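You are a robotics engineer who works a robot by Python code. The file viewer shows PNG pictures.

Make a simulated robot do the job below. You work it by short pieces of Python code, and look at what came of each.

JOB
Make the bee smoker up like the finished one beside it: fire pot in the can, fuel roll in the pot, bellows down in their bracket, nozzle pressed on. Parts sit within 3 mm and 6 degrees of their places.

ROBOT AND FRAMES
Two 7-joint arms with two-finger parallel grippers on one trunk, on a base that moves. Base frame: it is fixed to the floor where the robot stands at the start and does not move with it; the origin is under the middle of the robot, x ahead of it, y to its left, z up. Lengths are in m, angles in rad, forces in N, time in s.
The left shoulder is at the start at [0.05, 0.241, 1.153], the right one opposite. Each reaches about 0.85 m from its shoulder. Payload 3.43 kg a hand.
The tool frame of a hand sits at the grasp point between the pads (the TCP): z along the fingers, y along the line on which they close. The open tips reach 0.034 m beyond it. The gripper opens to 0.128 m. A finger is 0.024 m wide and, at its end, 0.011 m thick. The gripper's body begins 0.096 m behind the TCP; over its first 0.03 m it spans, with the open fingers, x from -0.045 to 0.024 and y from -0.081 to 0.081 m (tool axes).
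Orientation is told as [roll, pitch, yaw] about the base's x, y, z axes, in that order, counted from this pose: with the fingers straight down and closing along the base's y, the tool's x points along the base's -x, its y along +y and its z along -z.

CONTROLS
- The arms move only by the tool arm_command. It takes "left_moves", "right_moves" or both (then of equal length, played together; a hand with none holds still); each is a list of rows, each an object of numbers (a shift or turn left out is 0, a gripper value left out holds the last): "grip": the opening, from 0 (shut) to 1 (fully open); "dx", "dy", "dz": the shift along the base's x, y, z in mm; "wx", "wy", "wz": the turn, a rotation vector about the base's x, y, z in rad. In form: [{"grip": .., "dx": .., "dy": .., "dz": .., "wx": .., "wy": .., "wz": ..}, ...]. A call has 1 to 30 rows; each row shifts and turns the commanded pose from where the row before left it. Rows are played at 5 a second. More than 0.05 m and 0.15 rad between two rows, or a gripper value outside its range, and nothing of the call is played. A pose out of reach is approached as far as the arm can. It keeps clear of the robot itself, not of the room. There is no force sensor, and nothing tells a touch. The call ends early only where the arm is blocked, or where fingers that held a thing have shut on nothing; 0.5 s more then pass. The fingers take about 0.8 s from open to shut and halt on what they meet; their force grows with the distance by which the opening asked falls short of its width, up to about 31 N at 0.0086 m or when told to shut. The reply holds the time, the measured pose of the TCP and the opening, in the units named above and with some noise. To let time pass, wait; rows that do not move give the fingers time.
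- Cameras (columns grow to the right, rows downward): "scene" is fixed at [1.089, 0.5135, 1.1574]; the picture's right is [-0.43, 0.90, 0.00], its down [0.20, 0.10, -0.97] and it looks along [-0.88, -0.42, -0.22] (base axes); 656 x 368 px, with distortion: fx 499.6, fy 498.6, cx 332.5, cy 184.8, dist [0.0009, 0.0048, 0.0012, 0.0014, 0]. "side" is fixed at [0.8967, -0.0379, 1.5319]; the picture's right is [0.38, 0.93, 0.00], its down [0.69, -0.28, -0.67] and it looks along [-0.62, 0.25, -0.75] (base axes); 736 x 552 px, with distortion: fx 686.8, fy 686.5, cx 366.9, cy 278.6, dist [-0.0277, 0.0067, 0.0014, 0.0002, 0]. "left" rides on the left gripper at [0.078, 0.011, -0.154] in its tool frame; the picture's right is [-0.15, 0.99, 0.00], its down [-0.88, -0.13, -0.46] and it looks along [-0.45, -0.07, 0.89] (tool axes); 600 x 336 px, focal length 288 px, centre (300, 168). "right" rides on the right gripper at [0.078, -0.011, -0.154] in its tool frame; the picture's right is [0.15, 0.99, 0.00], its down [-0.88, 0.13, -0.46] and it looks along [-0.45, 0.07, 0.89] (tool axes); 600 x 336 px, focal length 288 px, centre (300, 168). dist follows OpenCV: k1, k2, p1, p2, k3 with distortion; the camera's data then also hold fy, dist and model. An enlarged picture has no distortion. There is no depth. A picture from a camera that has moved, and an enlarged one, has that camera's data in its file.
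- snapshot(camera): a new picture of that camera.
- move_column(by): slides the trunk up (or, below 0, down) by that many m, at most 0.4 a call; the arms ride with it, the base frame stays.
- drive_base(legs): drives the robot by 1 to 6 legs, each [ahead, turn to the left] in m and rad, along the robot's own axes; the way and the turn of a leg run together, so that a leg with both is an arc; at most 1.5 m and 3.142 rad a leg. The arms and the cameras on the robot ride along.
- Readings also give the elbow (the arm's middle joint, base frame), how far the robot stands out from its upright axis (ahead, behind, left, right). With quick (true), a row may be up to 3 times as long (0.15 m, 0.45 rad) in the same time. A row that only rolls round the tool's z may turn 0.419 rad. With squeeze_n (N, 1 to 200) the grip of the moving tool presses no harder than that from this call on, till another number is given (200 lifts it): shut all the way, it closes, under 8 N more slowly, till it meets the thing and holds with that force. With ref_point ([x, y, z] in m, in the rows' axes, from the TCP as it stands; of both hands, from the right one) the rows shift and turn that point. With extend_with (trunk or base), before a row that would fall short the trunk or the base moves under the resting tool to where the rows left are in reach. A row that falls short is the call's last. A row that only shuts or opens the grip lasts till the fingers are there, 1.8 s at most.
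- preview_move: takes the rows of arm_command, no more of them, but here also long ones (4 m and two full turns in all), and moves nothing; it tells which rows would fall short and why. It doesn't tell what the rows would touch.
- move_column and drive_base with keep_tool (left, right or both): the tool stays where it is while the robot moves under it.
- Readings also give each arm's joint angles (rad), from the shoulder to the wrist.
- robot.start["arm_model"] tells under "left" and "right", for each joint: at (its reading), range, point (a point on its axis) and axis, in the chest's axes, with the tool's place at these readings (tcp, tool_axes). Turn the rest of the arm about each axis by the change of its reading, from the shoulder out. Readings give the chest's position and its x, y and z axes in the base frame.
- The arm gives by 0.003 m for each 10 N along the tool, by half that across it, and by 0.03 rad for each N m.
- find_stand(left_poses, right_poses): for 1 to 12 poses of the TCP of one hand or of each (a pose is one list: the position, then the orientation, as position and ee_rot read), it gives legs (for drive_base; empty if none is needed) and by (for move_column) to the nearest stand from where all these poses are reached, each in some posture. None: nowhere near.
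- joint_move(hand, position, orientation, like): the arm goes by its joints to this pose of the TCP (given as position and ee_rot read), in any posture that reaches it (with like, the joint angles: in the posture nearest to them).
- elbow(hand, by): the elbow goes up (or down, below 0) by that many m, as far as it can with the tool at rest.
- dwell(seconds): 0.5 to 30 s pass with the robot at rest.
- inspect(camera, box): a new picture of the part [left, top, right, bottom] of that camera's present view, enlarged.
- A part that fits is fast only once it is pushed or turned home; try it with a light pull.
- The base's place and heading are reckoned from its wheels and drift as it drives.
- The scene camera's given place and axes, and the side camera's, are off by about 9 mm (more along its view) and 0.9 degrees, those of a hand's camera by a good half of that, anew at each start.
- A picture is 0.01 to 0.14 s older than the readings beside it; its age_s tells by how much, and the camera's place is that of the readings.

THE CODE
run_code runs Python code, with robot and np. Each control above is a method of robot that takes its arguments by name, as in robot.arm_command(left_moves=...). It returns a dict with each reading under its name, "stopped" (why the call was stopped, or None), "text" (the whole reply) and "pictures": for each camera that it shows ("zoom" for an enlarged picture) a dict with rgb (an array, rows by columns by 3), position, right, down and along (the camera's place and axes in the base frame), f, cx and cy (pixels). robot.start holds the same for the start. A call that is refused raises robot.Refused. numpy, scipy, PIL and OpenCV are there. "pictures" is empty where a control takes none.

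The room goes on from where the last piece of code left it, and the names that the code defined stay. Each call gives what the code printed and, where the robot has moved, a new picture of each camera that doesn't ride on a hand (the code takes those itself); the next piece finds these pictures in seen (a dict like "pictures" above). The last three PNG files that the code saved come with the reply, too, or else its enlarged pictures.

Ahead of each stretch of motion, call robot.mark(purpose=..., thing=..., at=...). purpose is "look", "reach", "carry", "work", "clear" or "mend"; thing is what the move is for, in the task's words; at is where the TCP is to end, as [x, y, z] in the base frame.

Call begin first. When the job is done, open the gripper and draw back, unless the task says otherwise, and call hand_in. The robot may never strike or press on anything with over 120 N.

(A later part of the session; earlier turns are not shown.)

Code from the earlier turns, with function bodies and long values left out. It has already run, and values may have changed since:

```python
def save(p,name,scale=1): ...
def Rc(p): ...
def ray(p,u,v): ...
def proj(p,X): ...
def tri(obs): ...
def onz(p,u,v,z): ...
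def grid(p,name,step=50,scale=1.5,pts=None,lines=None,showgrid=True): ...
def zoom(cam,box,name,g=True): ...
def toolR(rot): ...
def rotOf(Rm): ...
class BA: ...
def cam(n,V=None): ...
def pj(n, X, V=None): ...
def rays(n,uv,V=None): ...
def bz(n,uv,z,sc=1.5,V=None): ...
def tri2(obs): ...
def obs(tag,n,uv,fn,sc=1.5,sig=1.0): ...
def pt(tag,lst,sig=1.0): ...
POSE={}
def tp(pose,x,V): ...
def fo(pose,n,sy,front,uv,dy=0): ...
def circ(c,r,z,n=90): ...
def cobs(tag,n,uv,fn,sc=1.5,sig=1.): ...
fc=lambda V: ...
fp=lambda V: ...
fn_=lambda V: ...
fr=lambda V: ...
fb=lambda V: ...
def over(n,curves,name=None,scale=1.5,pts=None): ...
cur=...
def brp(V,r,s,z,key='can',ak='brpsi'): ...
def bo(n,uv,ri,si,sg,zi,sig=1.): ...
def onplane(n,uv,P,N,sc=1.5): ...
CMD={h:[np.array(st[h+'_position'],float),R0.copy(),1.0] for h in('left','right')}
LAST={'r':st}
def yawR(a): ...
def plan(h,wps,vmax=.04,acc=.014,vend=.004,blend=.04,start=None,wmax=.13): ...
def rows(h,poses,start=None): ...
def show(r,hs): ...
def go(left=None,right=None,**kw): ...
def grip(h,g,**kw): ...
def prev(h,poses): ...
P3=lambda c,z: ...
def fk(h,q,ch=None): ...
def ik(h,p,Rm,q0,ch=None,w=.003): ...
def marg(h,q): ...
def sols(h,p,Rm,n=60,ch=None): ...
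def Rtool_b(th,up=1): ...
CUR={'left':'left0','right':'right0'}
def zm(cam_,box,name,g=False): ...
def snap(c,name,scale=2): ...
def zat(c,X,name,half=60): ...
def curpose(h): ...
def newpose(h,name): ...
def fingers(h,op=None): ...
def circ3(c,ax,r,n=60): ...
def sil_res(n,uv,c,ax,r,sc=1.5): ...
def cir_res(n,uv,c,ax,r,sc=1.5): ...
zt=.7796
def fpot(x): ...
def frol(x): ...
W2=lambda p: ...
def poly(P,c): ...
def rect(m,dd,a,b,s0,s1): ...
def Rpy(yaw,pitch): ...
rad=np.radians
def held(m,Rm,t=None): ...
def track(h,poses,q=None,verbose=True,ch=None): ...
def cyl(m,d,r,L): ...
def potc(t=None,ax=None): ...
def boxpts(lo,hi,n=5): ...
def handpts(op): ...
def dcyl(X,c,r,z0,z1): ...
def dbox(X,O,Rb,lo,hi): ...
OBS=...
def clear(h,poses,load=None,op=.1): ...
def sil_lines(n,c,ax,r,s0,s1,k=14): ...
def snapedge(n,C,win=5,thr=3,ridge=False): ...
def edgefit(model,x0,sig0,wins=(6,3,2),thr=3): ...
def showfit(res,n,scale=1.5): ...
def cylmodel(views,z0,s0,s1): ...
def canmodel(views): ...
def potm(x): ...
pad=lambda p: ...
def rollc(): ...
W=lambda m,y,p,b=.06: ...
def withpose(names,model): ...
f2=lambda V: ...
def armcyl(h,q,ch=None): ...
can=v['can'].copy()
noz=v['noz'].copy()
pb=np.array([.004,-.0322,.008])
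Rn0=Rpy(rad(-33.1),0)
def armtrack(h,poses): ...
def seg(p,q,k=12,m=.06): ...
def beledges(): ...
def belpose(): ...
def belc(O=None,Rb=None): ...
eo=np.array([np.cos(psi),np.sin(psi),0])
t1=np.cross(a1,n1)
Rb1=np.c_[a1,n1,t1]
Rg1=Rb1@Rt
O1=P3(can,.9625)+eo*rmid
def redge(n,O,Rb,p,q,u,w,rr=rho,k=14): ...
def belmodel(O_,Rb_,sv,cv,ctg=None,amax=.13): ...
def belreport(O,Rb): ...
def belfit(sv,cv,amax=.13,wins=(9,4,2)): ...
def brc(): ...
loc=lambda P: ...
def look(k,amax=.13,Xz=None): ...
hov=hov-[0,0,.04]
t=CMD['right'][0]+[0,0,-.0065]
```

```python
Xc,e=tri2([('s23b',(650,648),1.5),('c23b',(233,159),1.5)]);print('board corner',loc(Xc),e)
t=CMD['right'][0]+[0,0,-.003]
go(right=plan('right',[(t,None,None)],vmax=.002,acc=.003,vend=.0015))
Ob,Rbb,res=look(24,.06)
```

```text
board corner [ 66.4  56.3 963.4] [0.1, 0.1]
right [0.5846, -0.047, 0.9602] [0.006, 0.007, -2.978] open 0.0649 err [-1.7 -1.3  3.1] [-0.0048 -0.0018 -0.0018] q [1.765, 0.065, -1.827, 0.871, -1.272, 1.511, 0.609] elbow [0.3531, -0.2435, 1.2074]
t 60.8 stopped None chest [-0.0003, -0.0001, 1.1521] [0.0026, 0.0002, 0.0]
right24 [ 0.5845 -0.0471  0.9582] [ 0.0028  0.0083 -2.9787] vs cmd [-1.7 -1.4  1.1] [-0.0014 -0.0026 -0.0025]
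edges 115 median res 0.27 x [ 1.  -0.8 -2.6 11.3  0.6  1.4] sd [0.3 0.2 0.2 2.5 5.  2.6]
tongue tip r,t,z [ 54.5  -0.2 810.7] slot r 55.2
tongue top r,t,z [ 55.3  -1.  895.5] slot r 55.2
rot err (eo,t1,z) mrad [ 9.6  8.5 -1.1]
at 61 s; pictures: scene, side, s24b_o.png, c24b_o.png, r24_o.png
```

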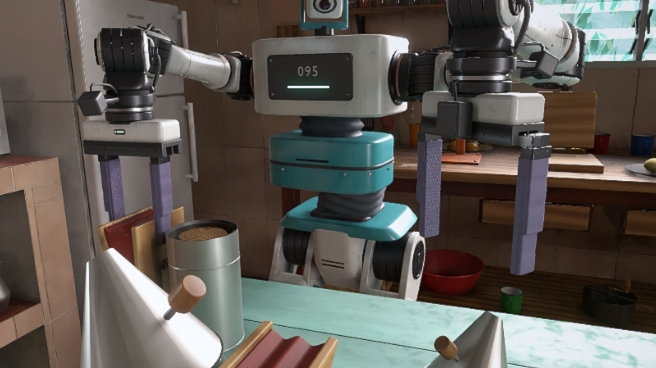

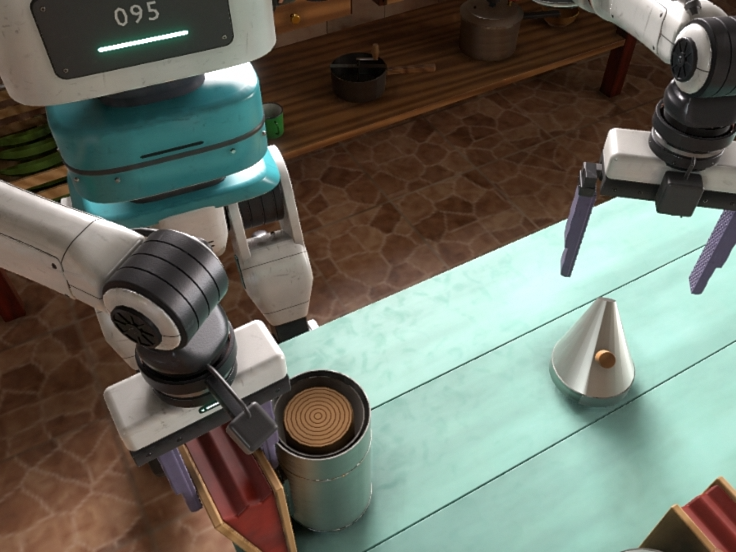

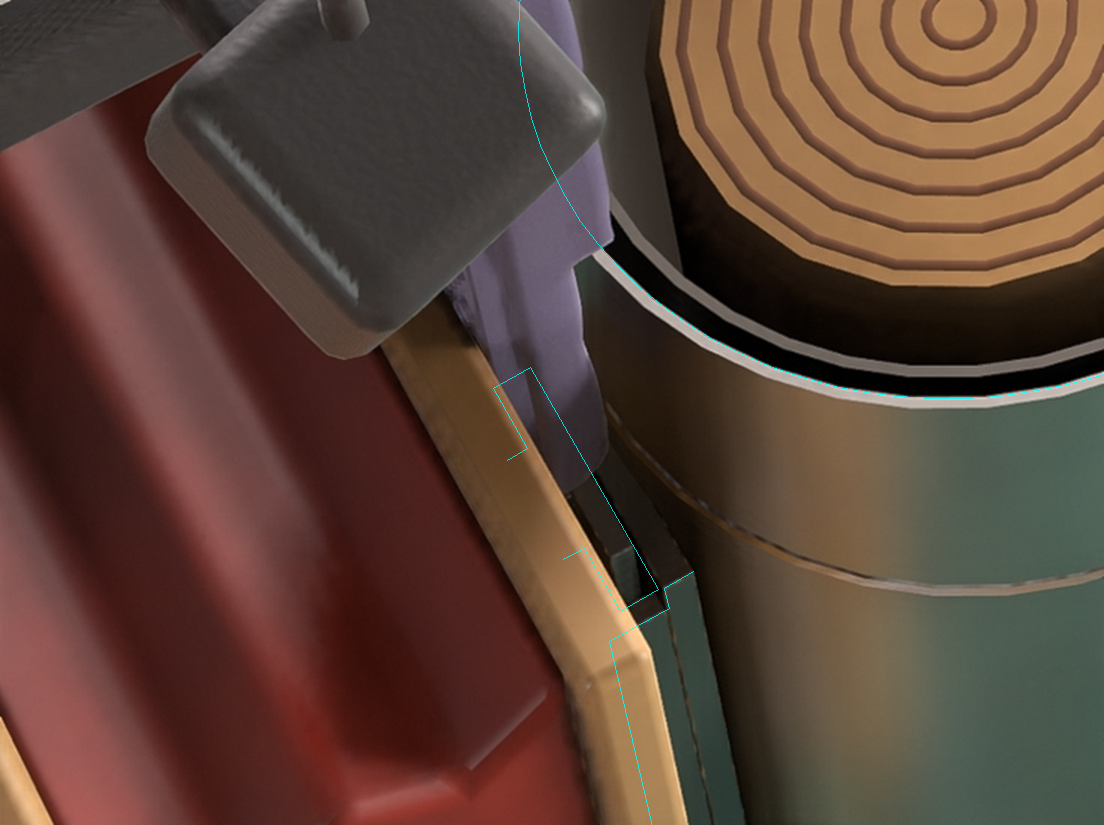

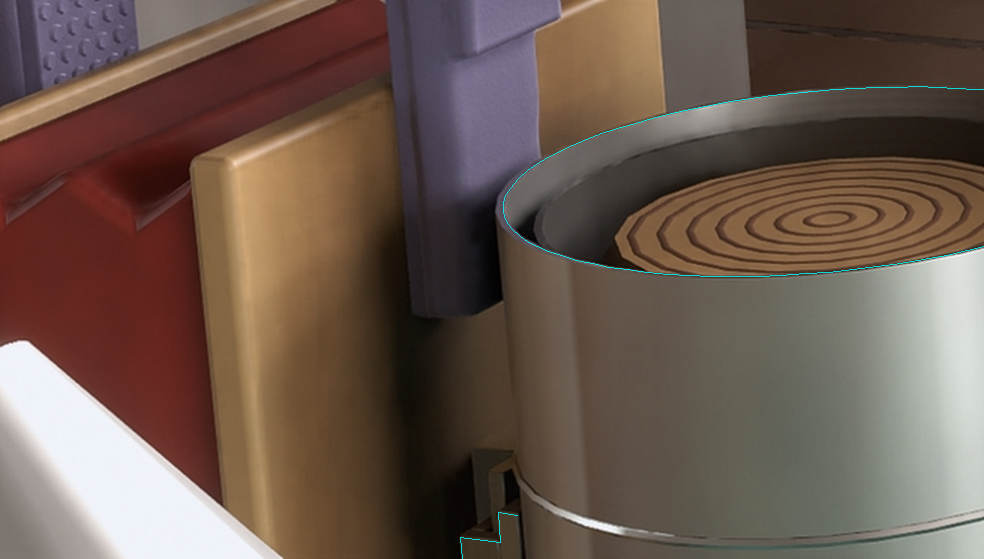

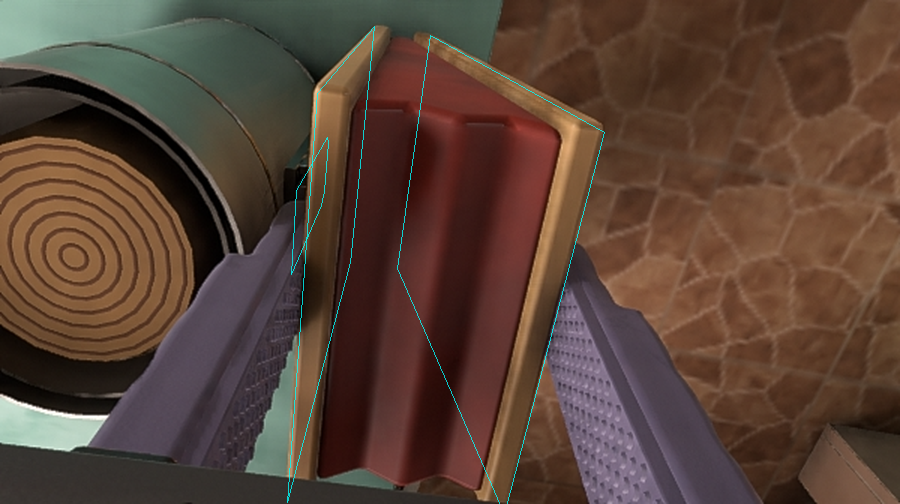

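```python
robot.mark(purpose='clear',thing='bellows',at=[.55,-.17,1.07])
t=CMD['right'][0]+[0,0,.003];Q=CMD['right'][1]
go(right=[[t,Q,0.],[t,Q,.55]])
Ob,Rbb,res=look(25,.06)
```

```text
right [0.5846, -0.0468, 0.9602] [0.003, 0.005, -2.977] open 0.0707 err [-1.7 -1.1  0.1] [-0.0021  0.0007 -0.0007] q [1.765, 0.065, -1.827, 0.871, -1.271, 1.511, 0.607] elbow [0.3531, -0.2435, 1.2074]
t 61.7 stopped None chest [-0.0001, 0.0001, 1.152] [0.0026, 0.0002, 0.0]
right25 [ 0.5834 -0.0465  0.9606] [ 0.0012  0.0058 -2.9797] vs cmd [-2.9 -0.8  0.5] [-0.0002  0.0001 -0.0034]
edges 106 median res 0.34 x [ 3.7 -0.9 -4.5 18.1  3.6  5.2] sd [0.4 0.2 0.3 1.8 7.6 3. ]
tongue tip r,t,z [ 53.1   0.8 811.4] slot r 55.2
tongue top r,t,z [ 54.5   0.4 896.2] slot r 55.2
rot err (eo,t1,z) mrad [ 5.3 17.3  1.7]
at 62 s; pictures: scene, side, s25b_o.png, c25b_o.png, r25_o.png
```

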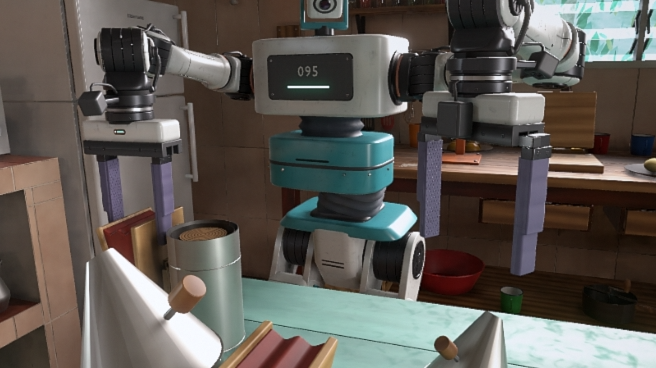

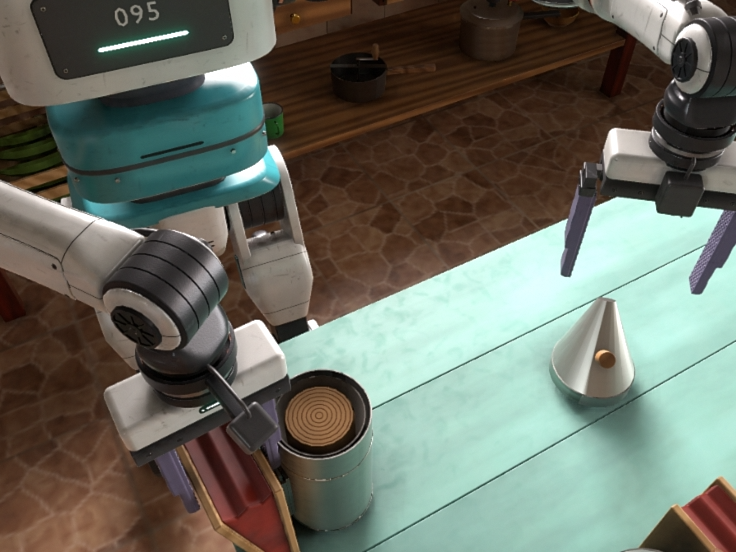

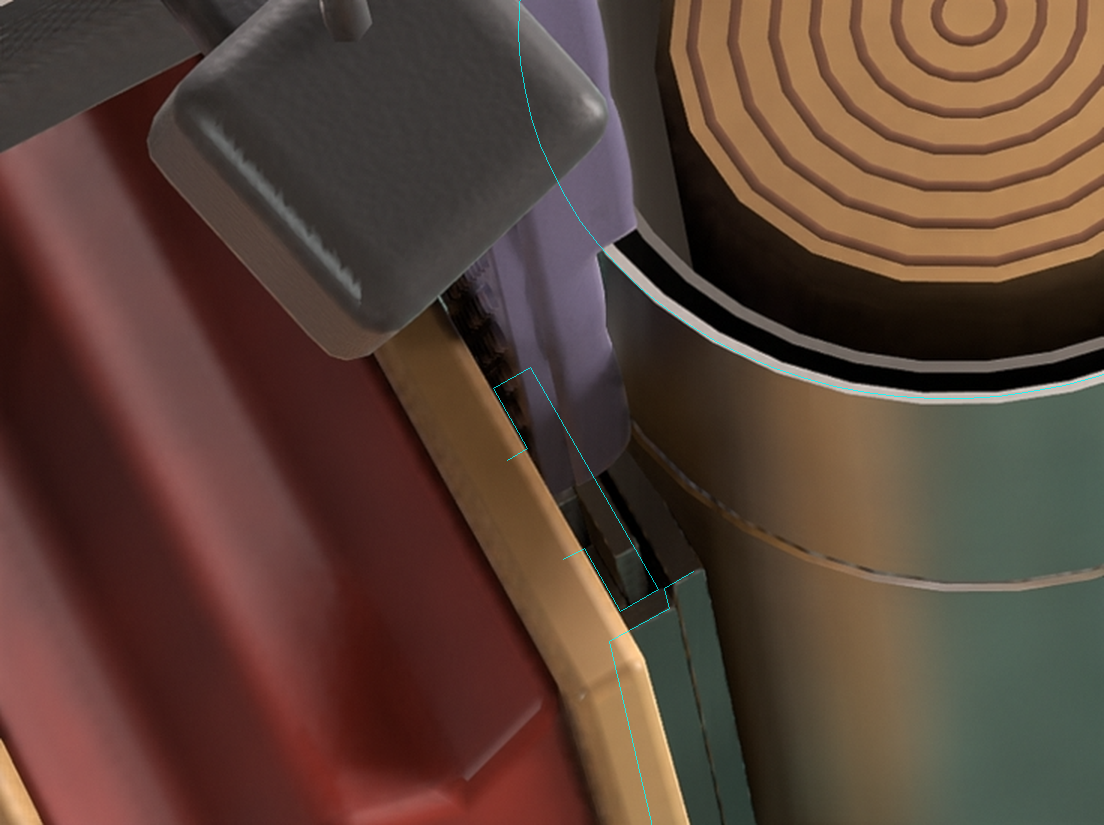

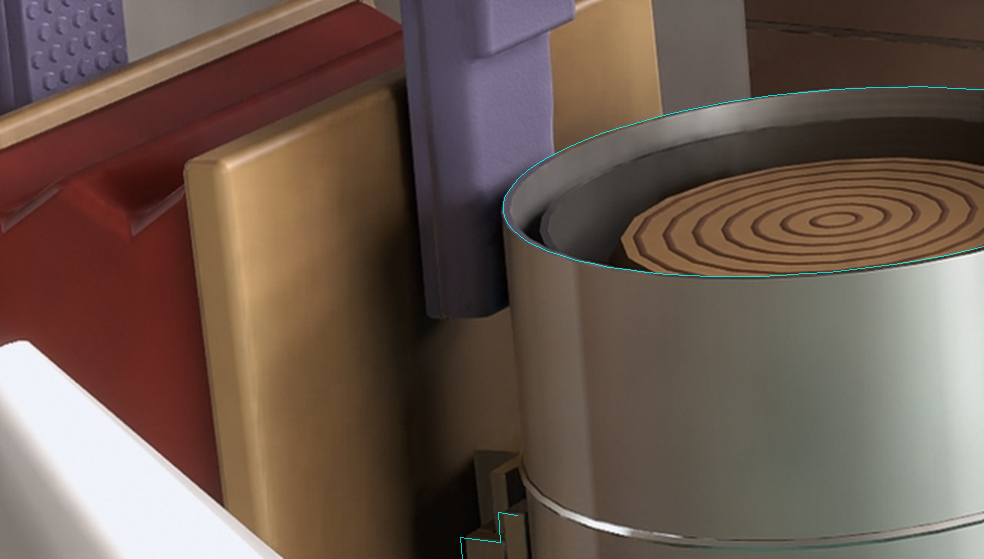

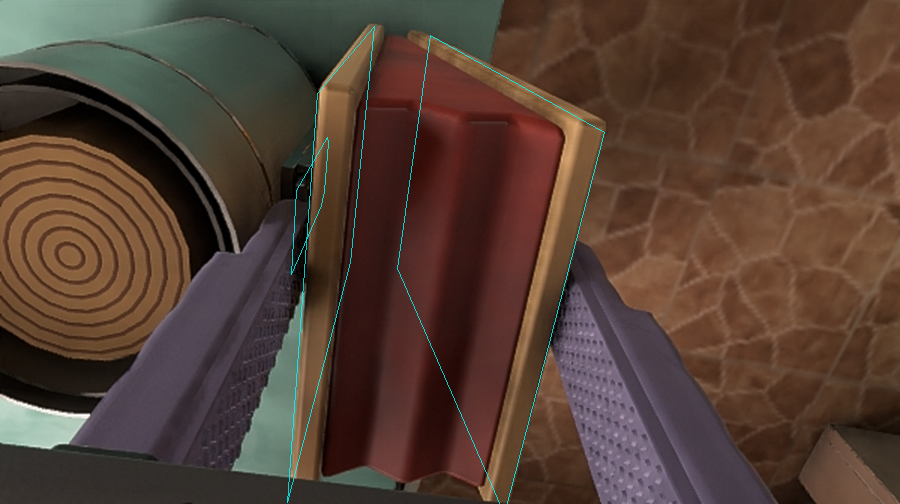

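```python
t=CMD['right'][0]+.0016*eo;Q=CMD['right'][1]
first=[[t+[0,0,.001],Q,.55]]
pr=first+plan('right',[(t+[0,0,.085],Q,.55,.03),([.55,-.17,1.075],Rg1,.9)],start=first[0],acc=.005,vmax=.03,vend=.006)
Gn=P3(noz,zt+.0365)
pl=plan('left',[(Gn+[0,-.0005,0],Rn0,1.)],acc=.006,vmax=.035,vend=.002)
pl=[CMD['left']]*(len(pr)+3-len(pl))+pl
N=max(len(pl),len(pr));txt=robot.preview_move(left_moves=rows('left',pad(pl)),right_moves=rows('right',pad(pr)))['text'];print(N,txt)
if 'every row' in txt:
    go(right=pr)
    robot.mark(purpose='reach',thing='nozzle',at=[float(x) for x in Gn])
    go(left=plan('left',[(Gn+[0,-.0005,0],Rn0,1.)],acc=.007,vmax=.035,vend=.002))
    newpose('left','left26');newpose('right','right26')
    zm('side',[180,350,400,552],'s26');over('s26',brc()+[circ(can,.049,.9487)])
    zat('side',P3(noz,.80),'s26n',80);over('s26n',fingers('left')+cur[3:5])
    zm('left',[160,20,440,200],'l26');over('l26',cur[3:5])
```

```text
17 every row is in reach
right [0.551, -0.1711, 1.0755] [0.001, -0.003, -2.976] open 0.1165 err [ 1.  -1.1  0.5] [-0.0015  0.0028  0.0003] q [1.997, 0.435, -1.785, 1.178, -1.206, 1.693, 0.557] elbow [0.3149, -0.354, 1.2707]
t 65.2 stopped None chest [-0.0001, 0.0, 1.1523] [0.0026, 0.0002, 0.0]
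left [0.5426, 0.4175, 0.8173] [-0.001, 0.0, -0.572] open 0.1269 err [-1.  -1.   1.2] [-0.0008  0.0005  0.0057] q [1.401, 0.904, -1.621, 1.155, 1.55, -1.361, -0.319] elbow [0.2567, 0.4696, 1.1163]
t 67.8 stopped None chest [-0.0001, 0.0, 1.1515] [0.0026, 0.0002, 0.0]
left26 [0.5421 0.4172 0.8162] [-0.0015  0.0008 -0.5742] vs cmd [-1.4 -1.4  0.1] [-0.0008  0.0014  0.0035]
right26 [ 0.5498 -0.1714  1.0743] [ 0.0013 -0.0003 -2.9772] vs cmd [-0.2 -1.4 -0.7] [-0.0013  0.0001 -0.0009]
at 68 s; pictures: scene, side, s26_o.png, s26n_o.png, l26_o.png
```

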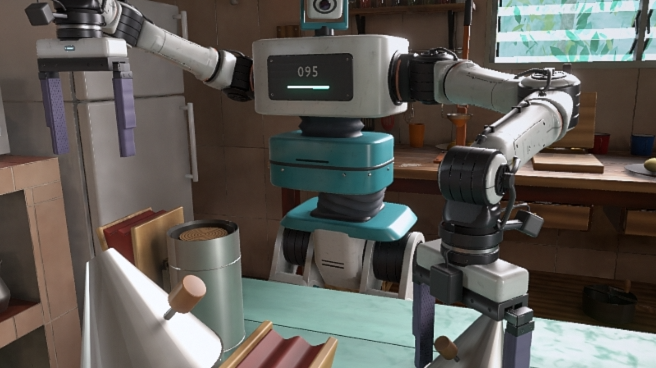

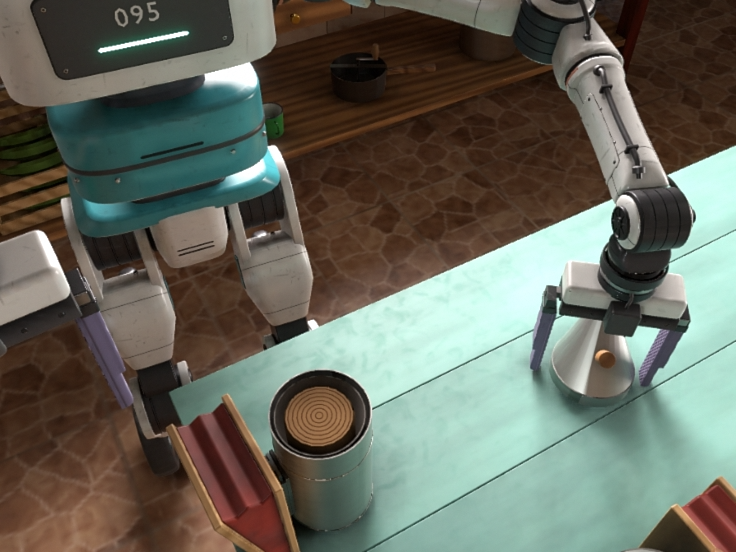

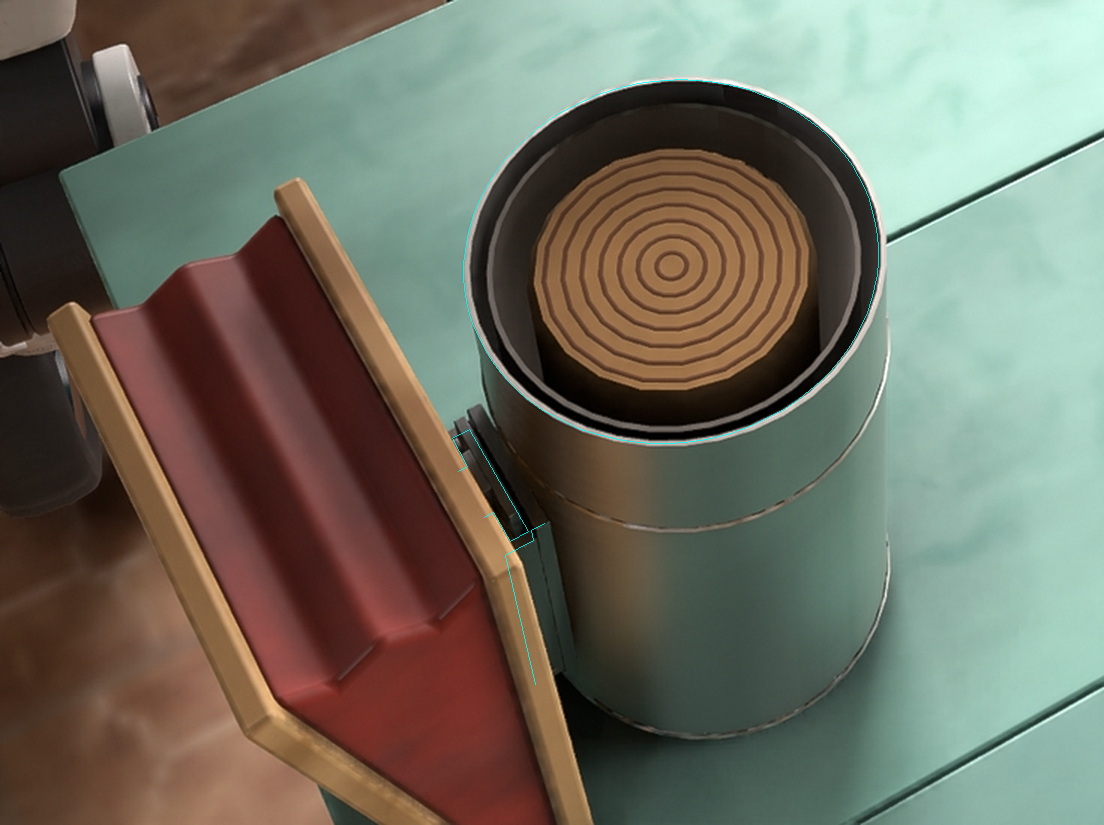

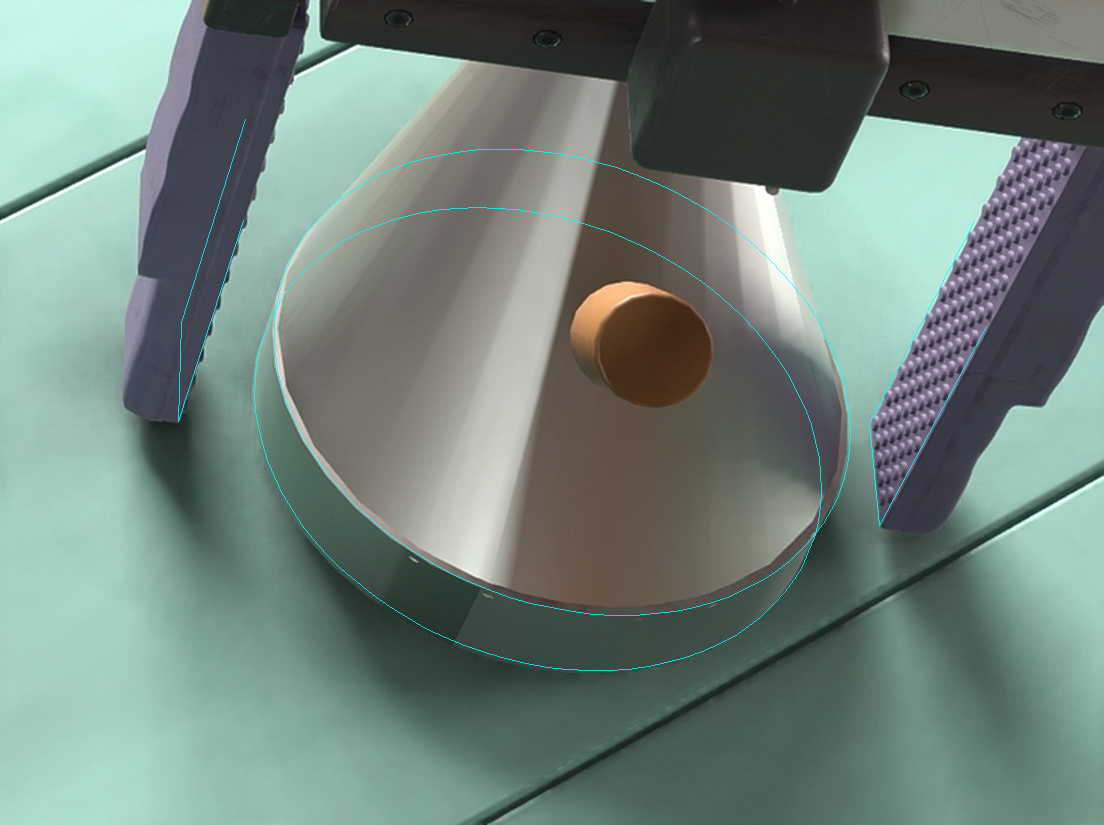

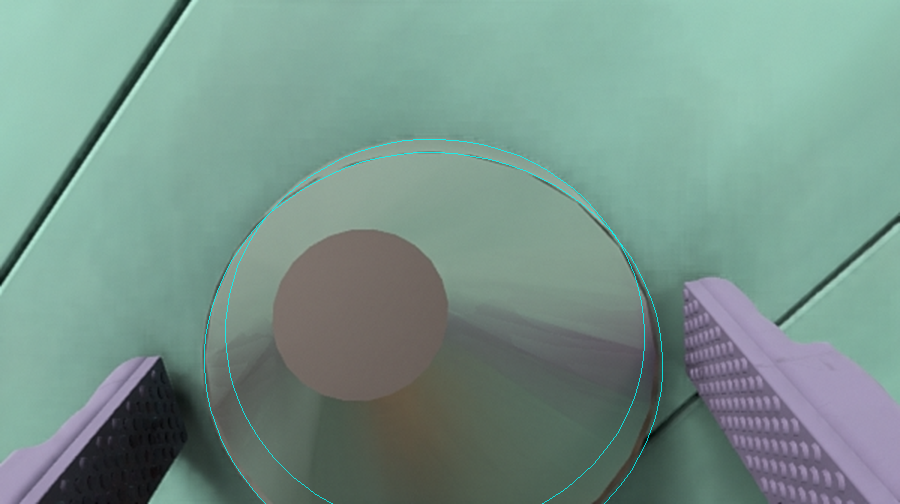

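```python
t=CMD['left'][0]+[.001,.0016,-.0008]
go(left=[[t,Rn0,1.],[t,Rn0,0.]])
newpose('left','left27a');zm('left',[160,50,440,230],'l27a');zat('side',P3(noz,.80),'s27a',80)
if .100<LAST['r']['left_opening']<.109:
    go(left=plan('left',[(t+[0,0,.012],Rn0,None)],acc=.005))
newpose('left','left27');zm('left',[160,50,440,230],'l27');zat('side',P3(noz,.80),'s27',80)
over('l27a',[]);over('l27',[]);over('s27',[c+[0,0,.012] for c in cur[3:5]])
```

```text
left [0.5435, 0.4195, 0.8162] [-0.002, 0.002, -0.572] open 0.1069 err [-1.1 -0.6  0.9] [-0.0006  0.0028  0.0057] q [1.398, 0.901, -1.62, 1.141, 1.55, -1.36, -0.326] elbow [0.255, 0.4724, 1.1123]
t 69.1 stopped None chest [-0.0001, 0.0, 1.1515] [0.0026, 0.0002, 0.0]
left27a [0.5444 0.4182 0.8144] [-0.0013 -0.0009 -0.5716] vs cmd [-0.2 -1.9 -0.9] [-0.0016 -0.0001  0.0061]
left [0.544, 0.4207, 0.8269] [-0.003, 0.003, -0.573] open 0.1069 err [-0.6  0.6 -0.4] [-0.0009  0.0041  0.0047] q [1.417, 0.909, -1.611, 1.155, 1.55, -1.386, -0.325] elbow [0.2539, 0.4727, 1.1188]
t 70.2 stopped None chest [-0.0008, 0.0005, 1.1517] [0.0026, 0.0002, 0.0]
left27 [0.5444 0.4192 0.8263] [-0.0018  0.0013 -0.5742] vs cmd [-0.1 -1.  -1. ] [-0.0008  0.0021  0.0035]
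at 70 s; pictures: scene, side, l27a_o.png, l27_o.png, s27_o.png
```

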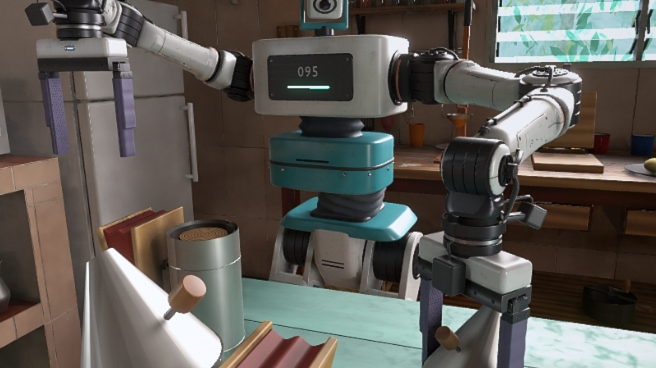

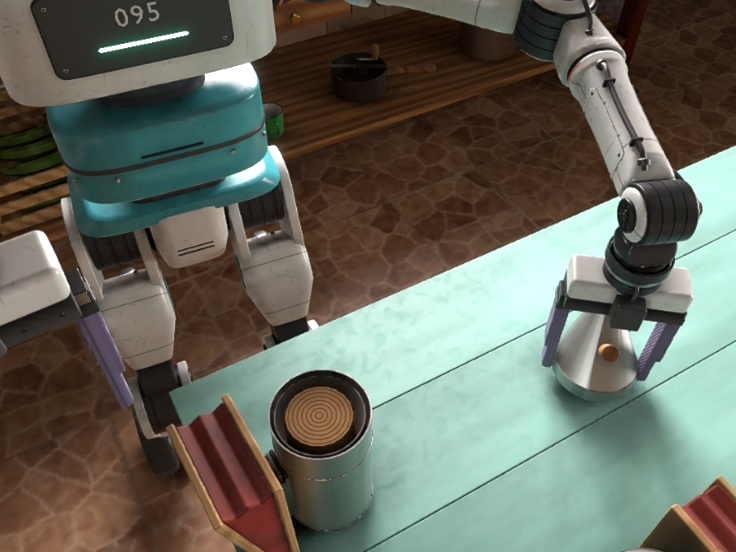

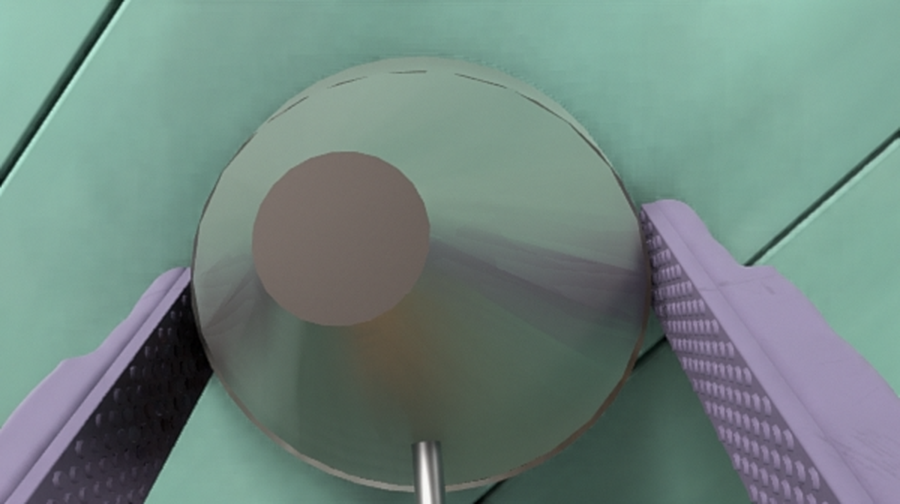

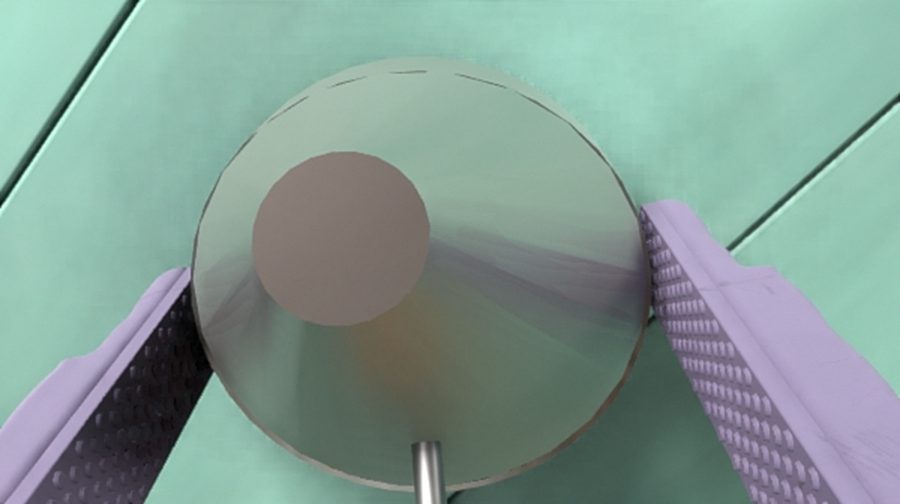

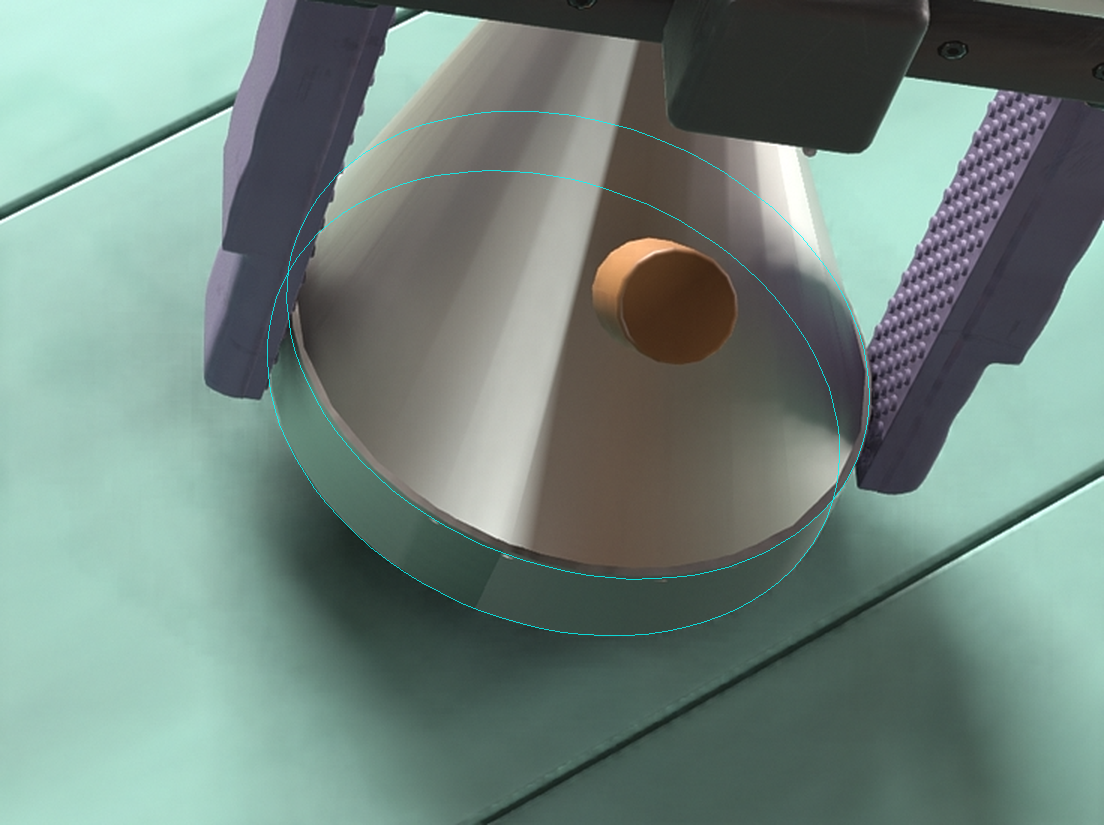

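```python
zat('side',P3(can,.93),'s28',100);zat('scene',P3(can,.92),'c28',70)
def canm(views_r,views_s):
    return lambda x:[(n,circ(x,.0491,x[2],70),2) for n in views_r]+[(n,l) for n in views_s for l in sil_lines(n,x[:3],np.array([0,0,1.]),.0498,-.036,-.003,12)]
xc0,res=edgefit(canm(['s_can'],['s_can','c_can']),[can[0],can[1],.9487],np.array([.003,.003,.0003]),wins=(4,2))
xc,res=edgefit(canm(['s28'],['s28','c28']),[can[0],can[1]+.001,.9487],np.array([.003,.003,.0003]),wins=(5,2))
P=bz('s26',[(295,177),(523,563),(46,320),(243,742)],.961);print(P.round(4),[np.degrees(np.arctan2(*(P[i+1]-P[i])[1::-1])) for i in(0,2)])
can2=xc.copy()
Rn1=Rpy(rad(-80.5),0)
noz_t=np.array([0,0,.0352])
nozpts=np.vstack([circ3(noz_t-[0,0,s],[0,0,1.],.0535,30) for s in(0,.019)])
Hn=P3(can2,.9487+.009+.0355)
pl=plan('left',[([.545,.39,.92],Rpy(rad(-38),0),None,.06),([.555,.22,1.012],Rpy(rad(-65),0),None,.08),(Hn,Rn1,None)],acc=.005,vmax=.026,vend=.002)
dl=np.array([OBS['can'](nozpts@Q.T+p) for p,Q,g in pl]);print(len(pl),(dl*1000).round())
txt=robot.preview_move(left_moves=rows('left',pl))['text'];print(txt)
if 'every row' in txt and dl.min()>.008 and np.linalg.norm(xc[:2]-can[:2])<.003:
    robot.mark(purpose='carry',thing='nozzle',at=[float(x) for x in P3(can2,.967)])
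    go(left=pl)
    newpose('left','left29')
    def nozc():
        P,Q=POSE[CUR['left']];return cyl(P+Q@noz_t,-Q[:,2],.0524,.019)
    zm('left',[160,50,440,230],'l29');over('l29',[])
    zat('side',P3(can,.97),'s29',110);over('s29',nozc())
    zat('scene',P3(can,.97),'c29',70);over('c29',nozc())
```

```text
edges 116 median res 0.42 x [563.2  49.  949.4] sd [0.1 0.1 0.3]
edges 114 median res 0.23 x [563.   50.1 948.7] sd [0.1 0.  0.2]
[[ 0.5166 -0.0281  0.961 ]
 [ 0.6292 -0.0076  0.961 ]
 [ 0.5319 -0.0903  0.961 ]
 [ 0.6441 -0.0723  0.961 ]] [np.float64(10.359975278576274), np.float64(9.111320868777034)]
23 [267. 264. 260. 255. 246. 232. 215. 194. 172. 150. 128. 105.  81.  58.  37.  21.  18.  16.  13.  12.  10.  10.  10.]
every row is in reach
left [0.561, 0.0494, 0.995] [-0.003, -0.001, -1.406] open 0.1069 err [-2.  -0.7  1.8] [-0.0015  0.0028 -0.001 ] q [1.682, 0.148, -1.503, 1.023, 1.627, -1.702, -0.522] elbow [0.3556, 0.2649, 1.1907]
t 75.0 stopped None chest [-0.0002, -0.0001, 1.153] [0.0026, 0.0002, 0.0]
left29 [0.5604 0.0482 0.9919] [-0.0013 -0.0016 -1.4028] vs cmd [-2.6 -1.9 -1.3] [-0.0018  0.001   0.0022]
at 75 s; pictures: scene, side, l29_o.png, s29_o.png, c29_o.png
```

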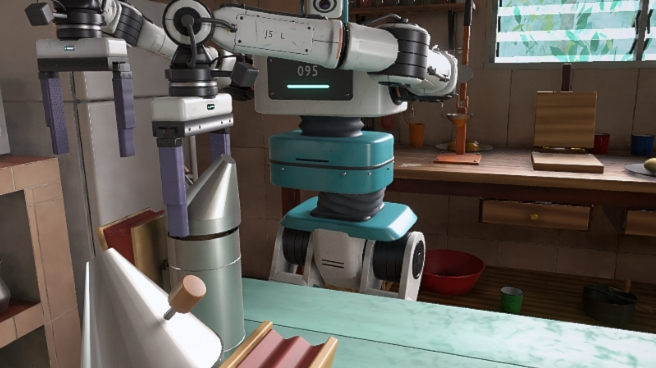

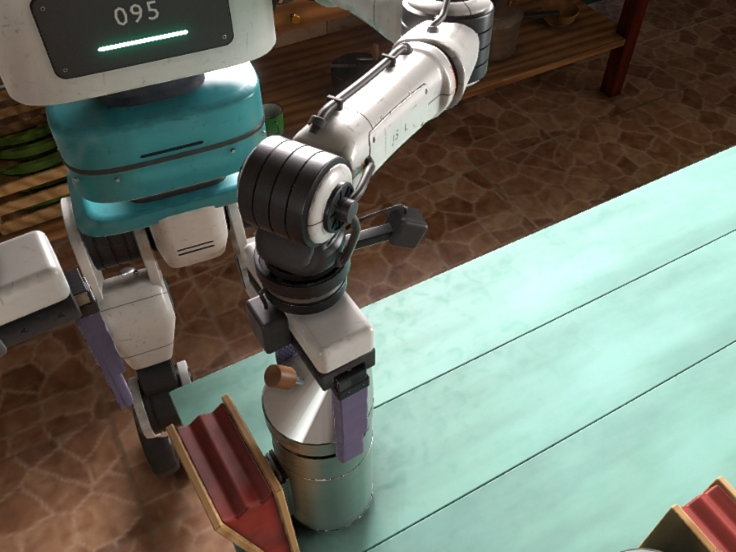

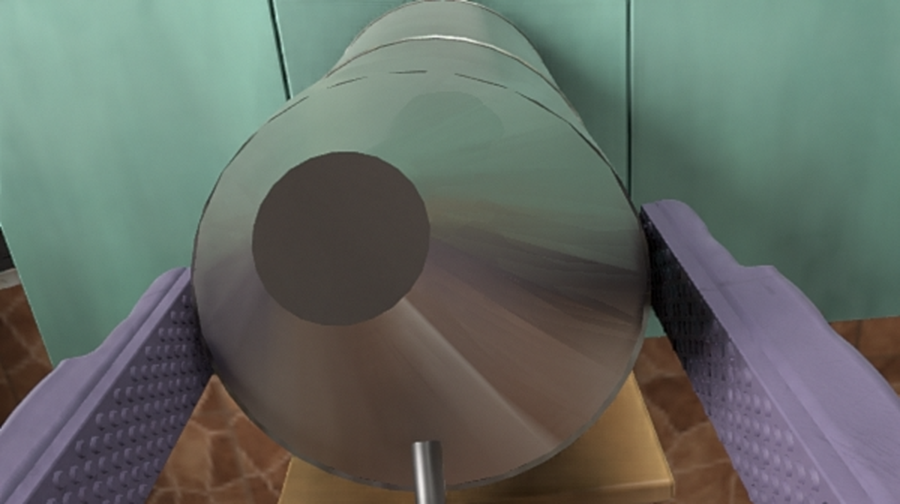

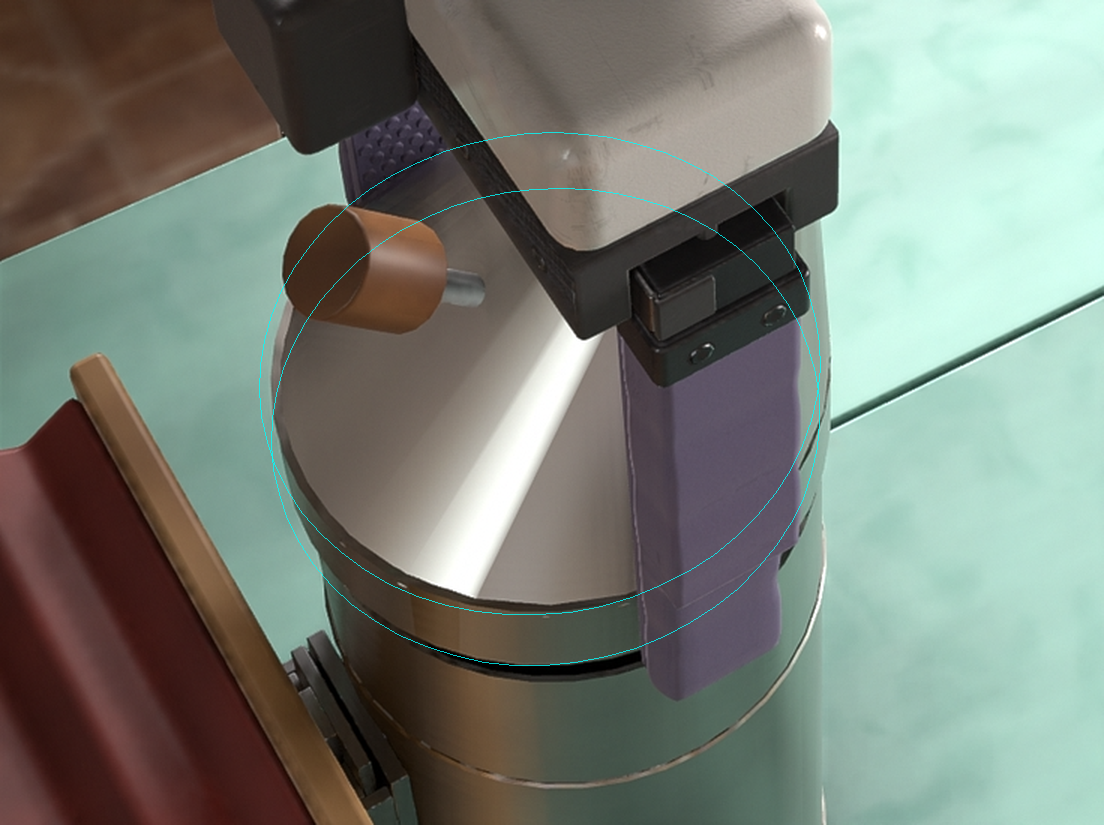

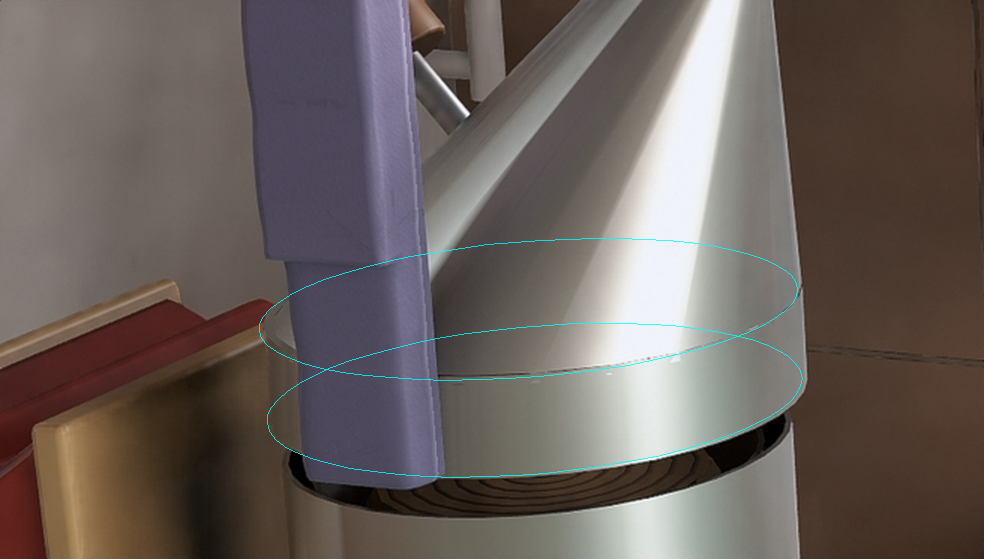

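```python
def arc(c,r,z,a0_,a1_,tilt=(0,0),k=24):
    a=rad(np.linspace(a0_,a1_,k));dx,dy=r*np.cos(a),r*np.sin(a);return np.c_[c[0]+dx,c[1]+dy,z+dx*tilt[0]+dy*tilt[1]]
def nozm(s,c):
    def m(x):
        r=x[3];tl=x[4:6];up=np.array([-tl[0],-tl[1],1.])
        return [(c,l) for l in sil_lines(c,x[:3],up,r,.002,.017,14)]+[(c,arc(x,r,x[2],28,115,tl)),(s,arc(x,r,x[2],-75,-5,tl)),(s,arc(x[:3]+.019*up,r,x[2]+.019,-120,-90,tl,12)),(s,arc(x[:3]+.019*up,r,x[2]+.019,68,80,tl,8))]
    return m
def nozfit(k,z):
    x,res=edgefit(nozm(f's{k}',f'c{k}'),[can2[0]-.001,can2[1],z,.0524,0,0],np.array([.004,.004,.004,.0005,.004,.004]),wins=(8,4,2))
    print('offset to can',((x[:3]-can2)*1000).round(2));return x,res
xn,res=nozfit(29,.957);showfit(res,'s29');showfit(res,'c29')
# finished one: knob end and spout heights
print('fin knob',tri2([('c_can',(198,383),1.5),('s_fin',(640,560),1)]))
zm('side',[610,490,736,552],'s_fin2',True)
```

```text
edges 99 median res 0.21 x [561.1  50.  956.9  52.3  -3.   -2.2] sd [0.1 0.1 0.2 0.  4.1 3.8]
offset to can [-1.89 -0.08  8.14]
fin knob (array([0.8299, 0.2703, 1.0121]), [0.3, 0.3])
at 75 s; pictures: s29_f.png, c29_f.png, s_fin2.png
```

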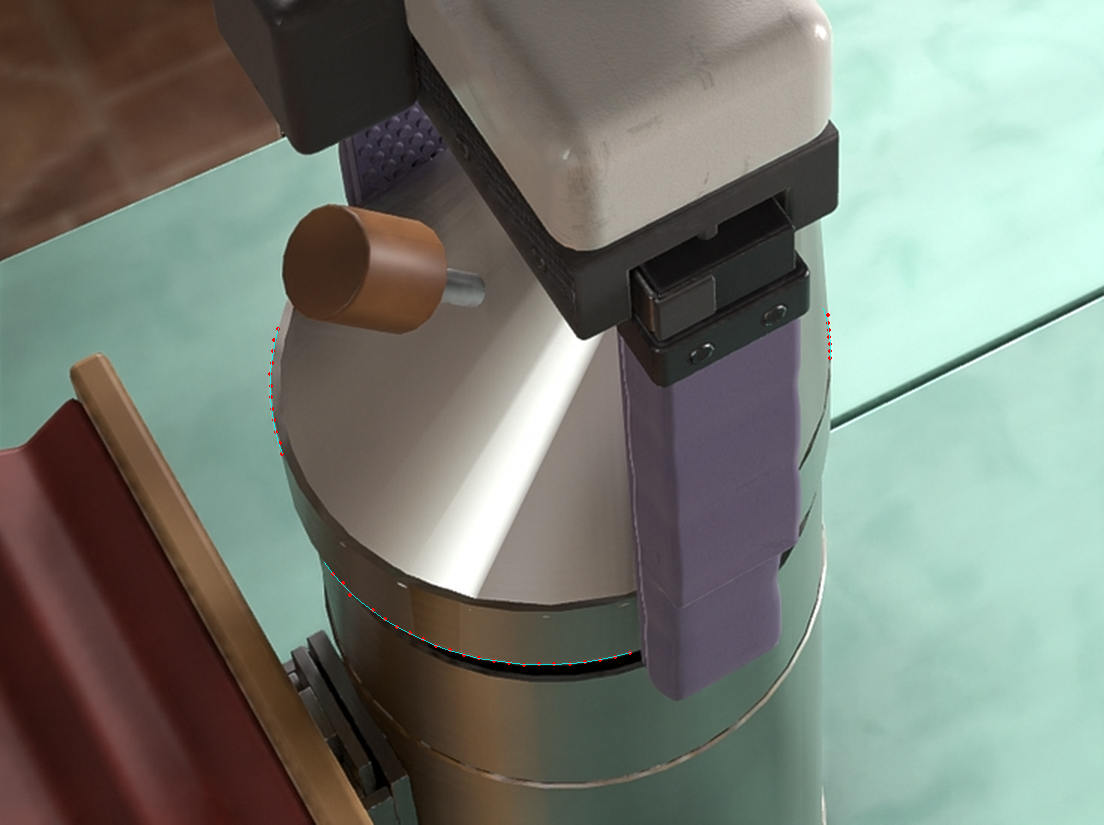

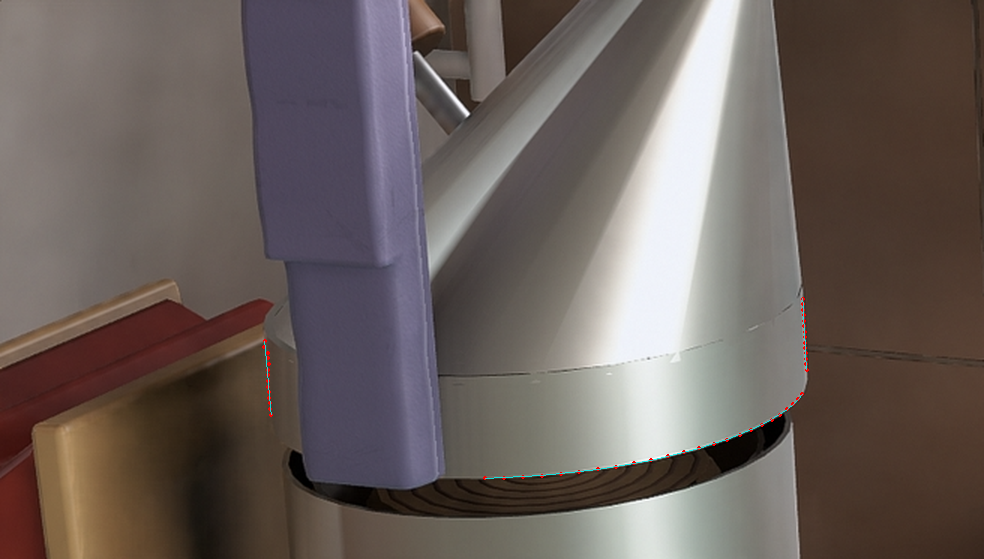

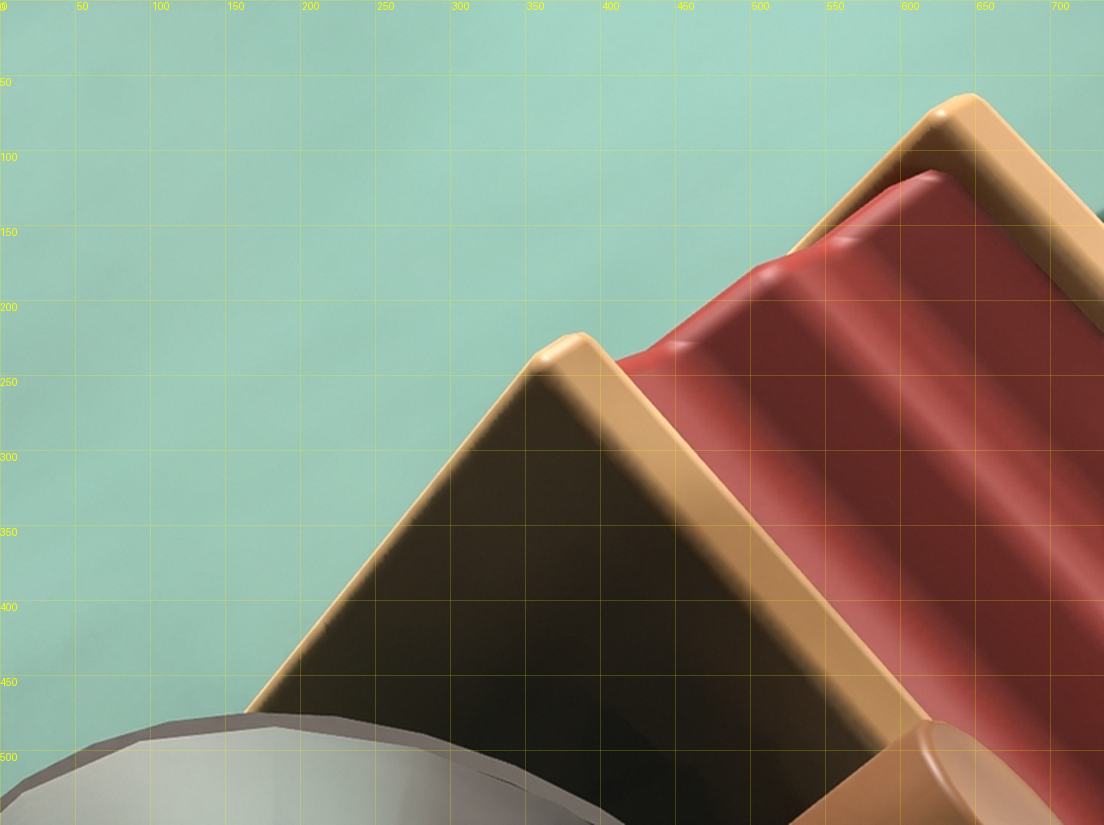

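```python
def nlook(k,z):
    newpose('left',f'left{k}')
    zm('left',[160,50,440,230],f'l{k}');over(f'l{k}',[])
    zat('side',P3(can,.97),f's{k}',110);zat('scene',P3(can,.97),f'c{k}',70)
    x,res=nozfit(k,z)
    extra=[(n,arc(can2,.0503,.907,a,b),np.zeros((0,2))) for n,a,b in[(f's{k}',-100,70),(f'c{k}',-45,128)]]
    showfit(res+extra,f's{k}');showfit(res+extra,f'c{k}');return x
t=CMD['left'][0]+[.0018,0,-.0058]
go(left=plan('left',[(t,None,None)],vmax=.004,acc=.003,vend=.001))
xn=nlook(30,.951)
```

```text
left [0.5642, 0.049, 0.9878] [-0.003, -0.001, -1.404] open 0.1069 err [-0.6 -1.1  0.4] [-0.0015  0.0028  0.001 ] q [1.674, 0.145, -1.504, 1.014, 1.618, -1.691, -0.529] elbow [0.3557, 0.2668, 1.1895]
t 75.9 stopped None chest [-0.0002, -0.0, 1.153] [0.0026, 0.0002, 0.0]
left30 [0.5643 0.0497 0.9868] [-0.002  -0.0034 -1.4026] vs cmd [-0.4 -0.4 -0.6] [-0.0037  0.0014  0.0024]
edges 93 median res 0.22 x [563.4  50.  951.2  52.3  -1.4  -7. ] sd [0.1 0.1 0.2 0.  3.8 4.3]
offset to can [ 0.49 -0.08  2.43]
at 76 s; pictures: scene, side, l30_o.png, s30_f.png, c30_f.png
```

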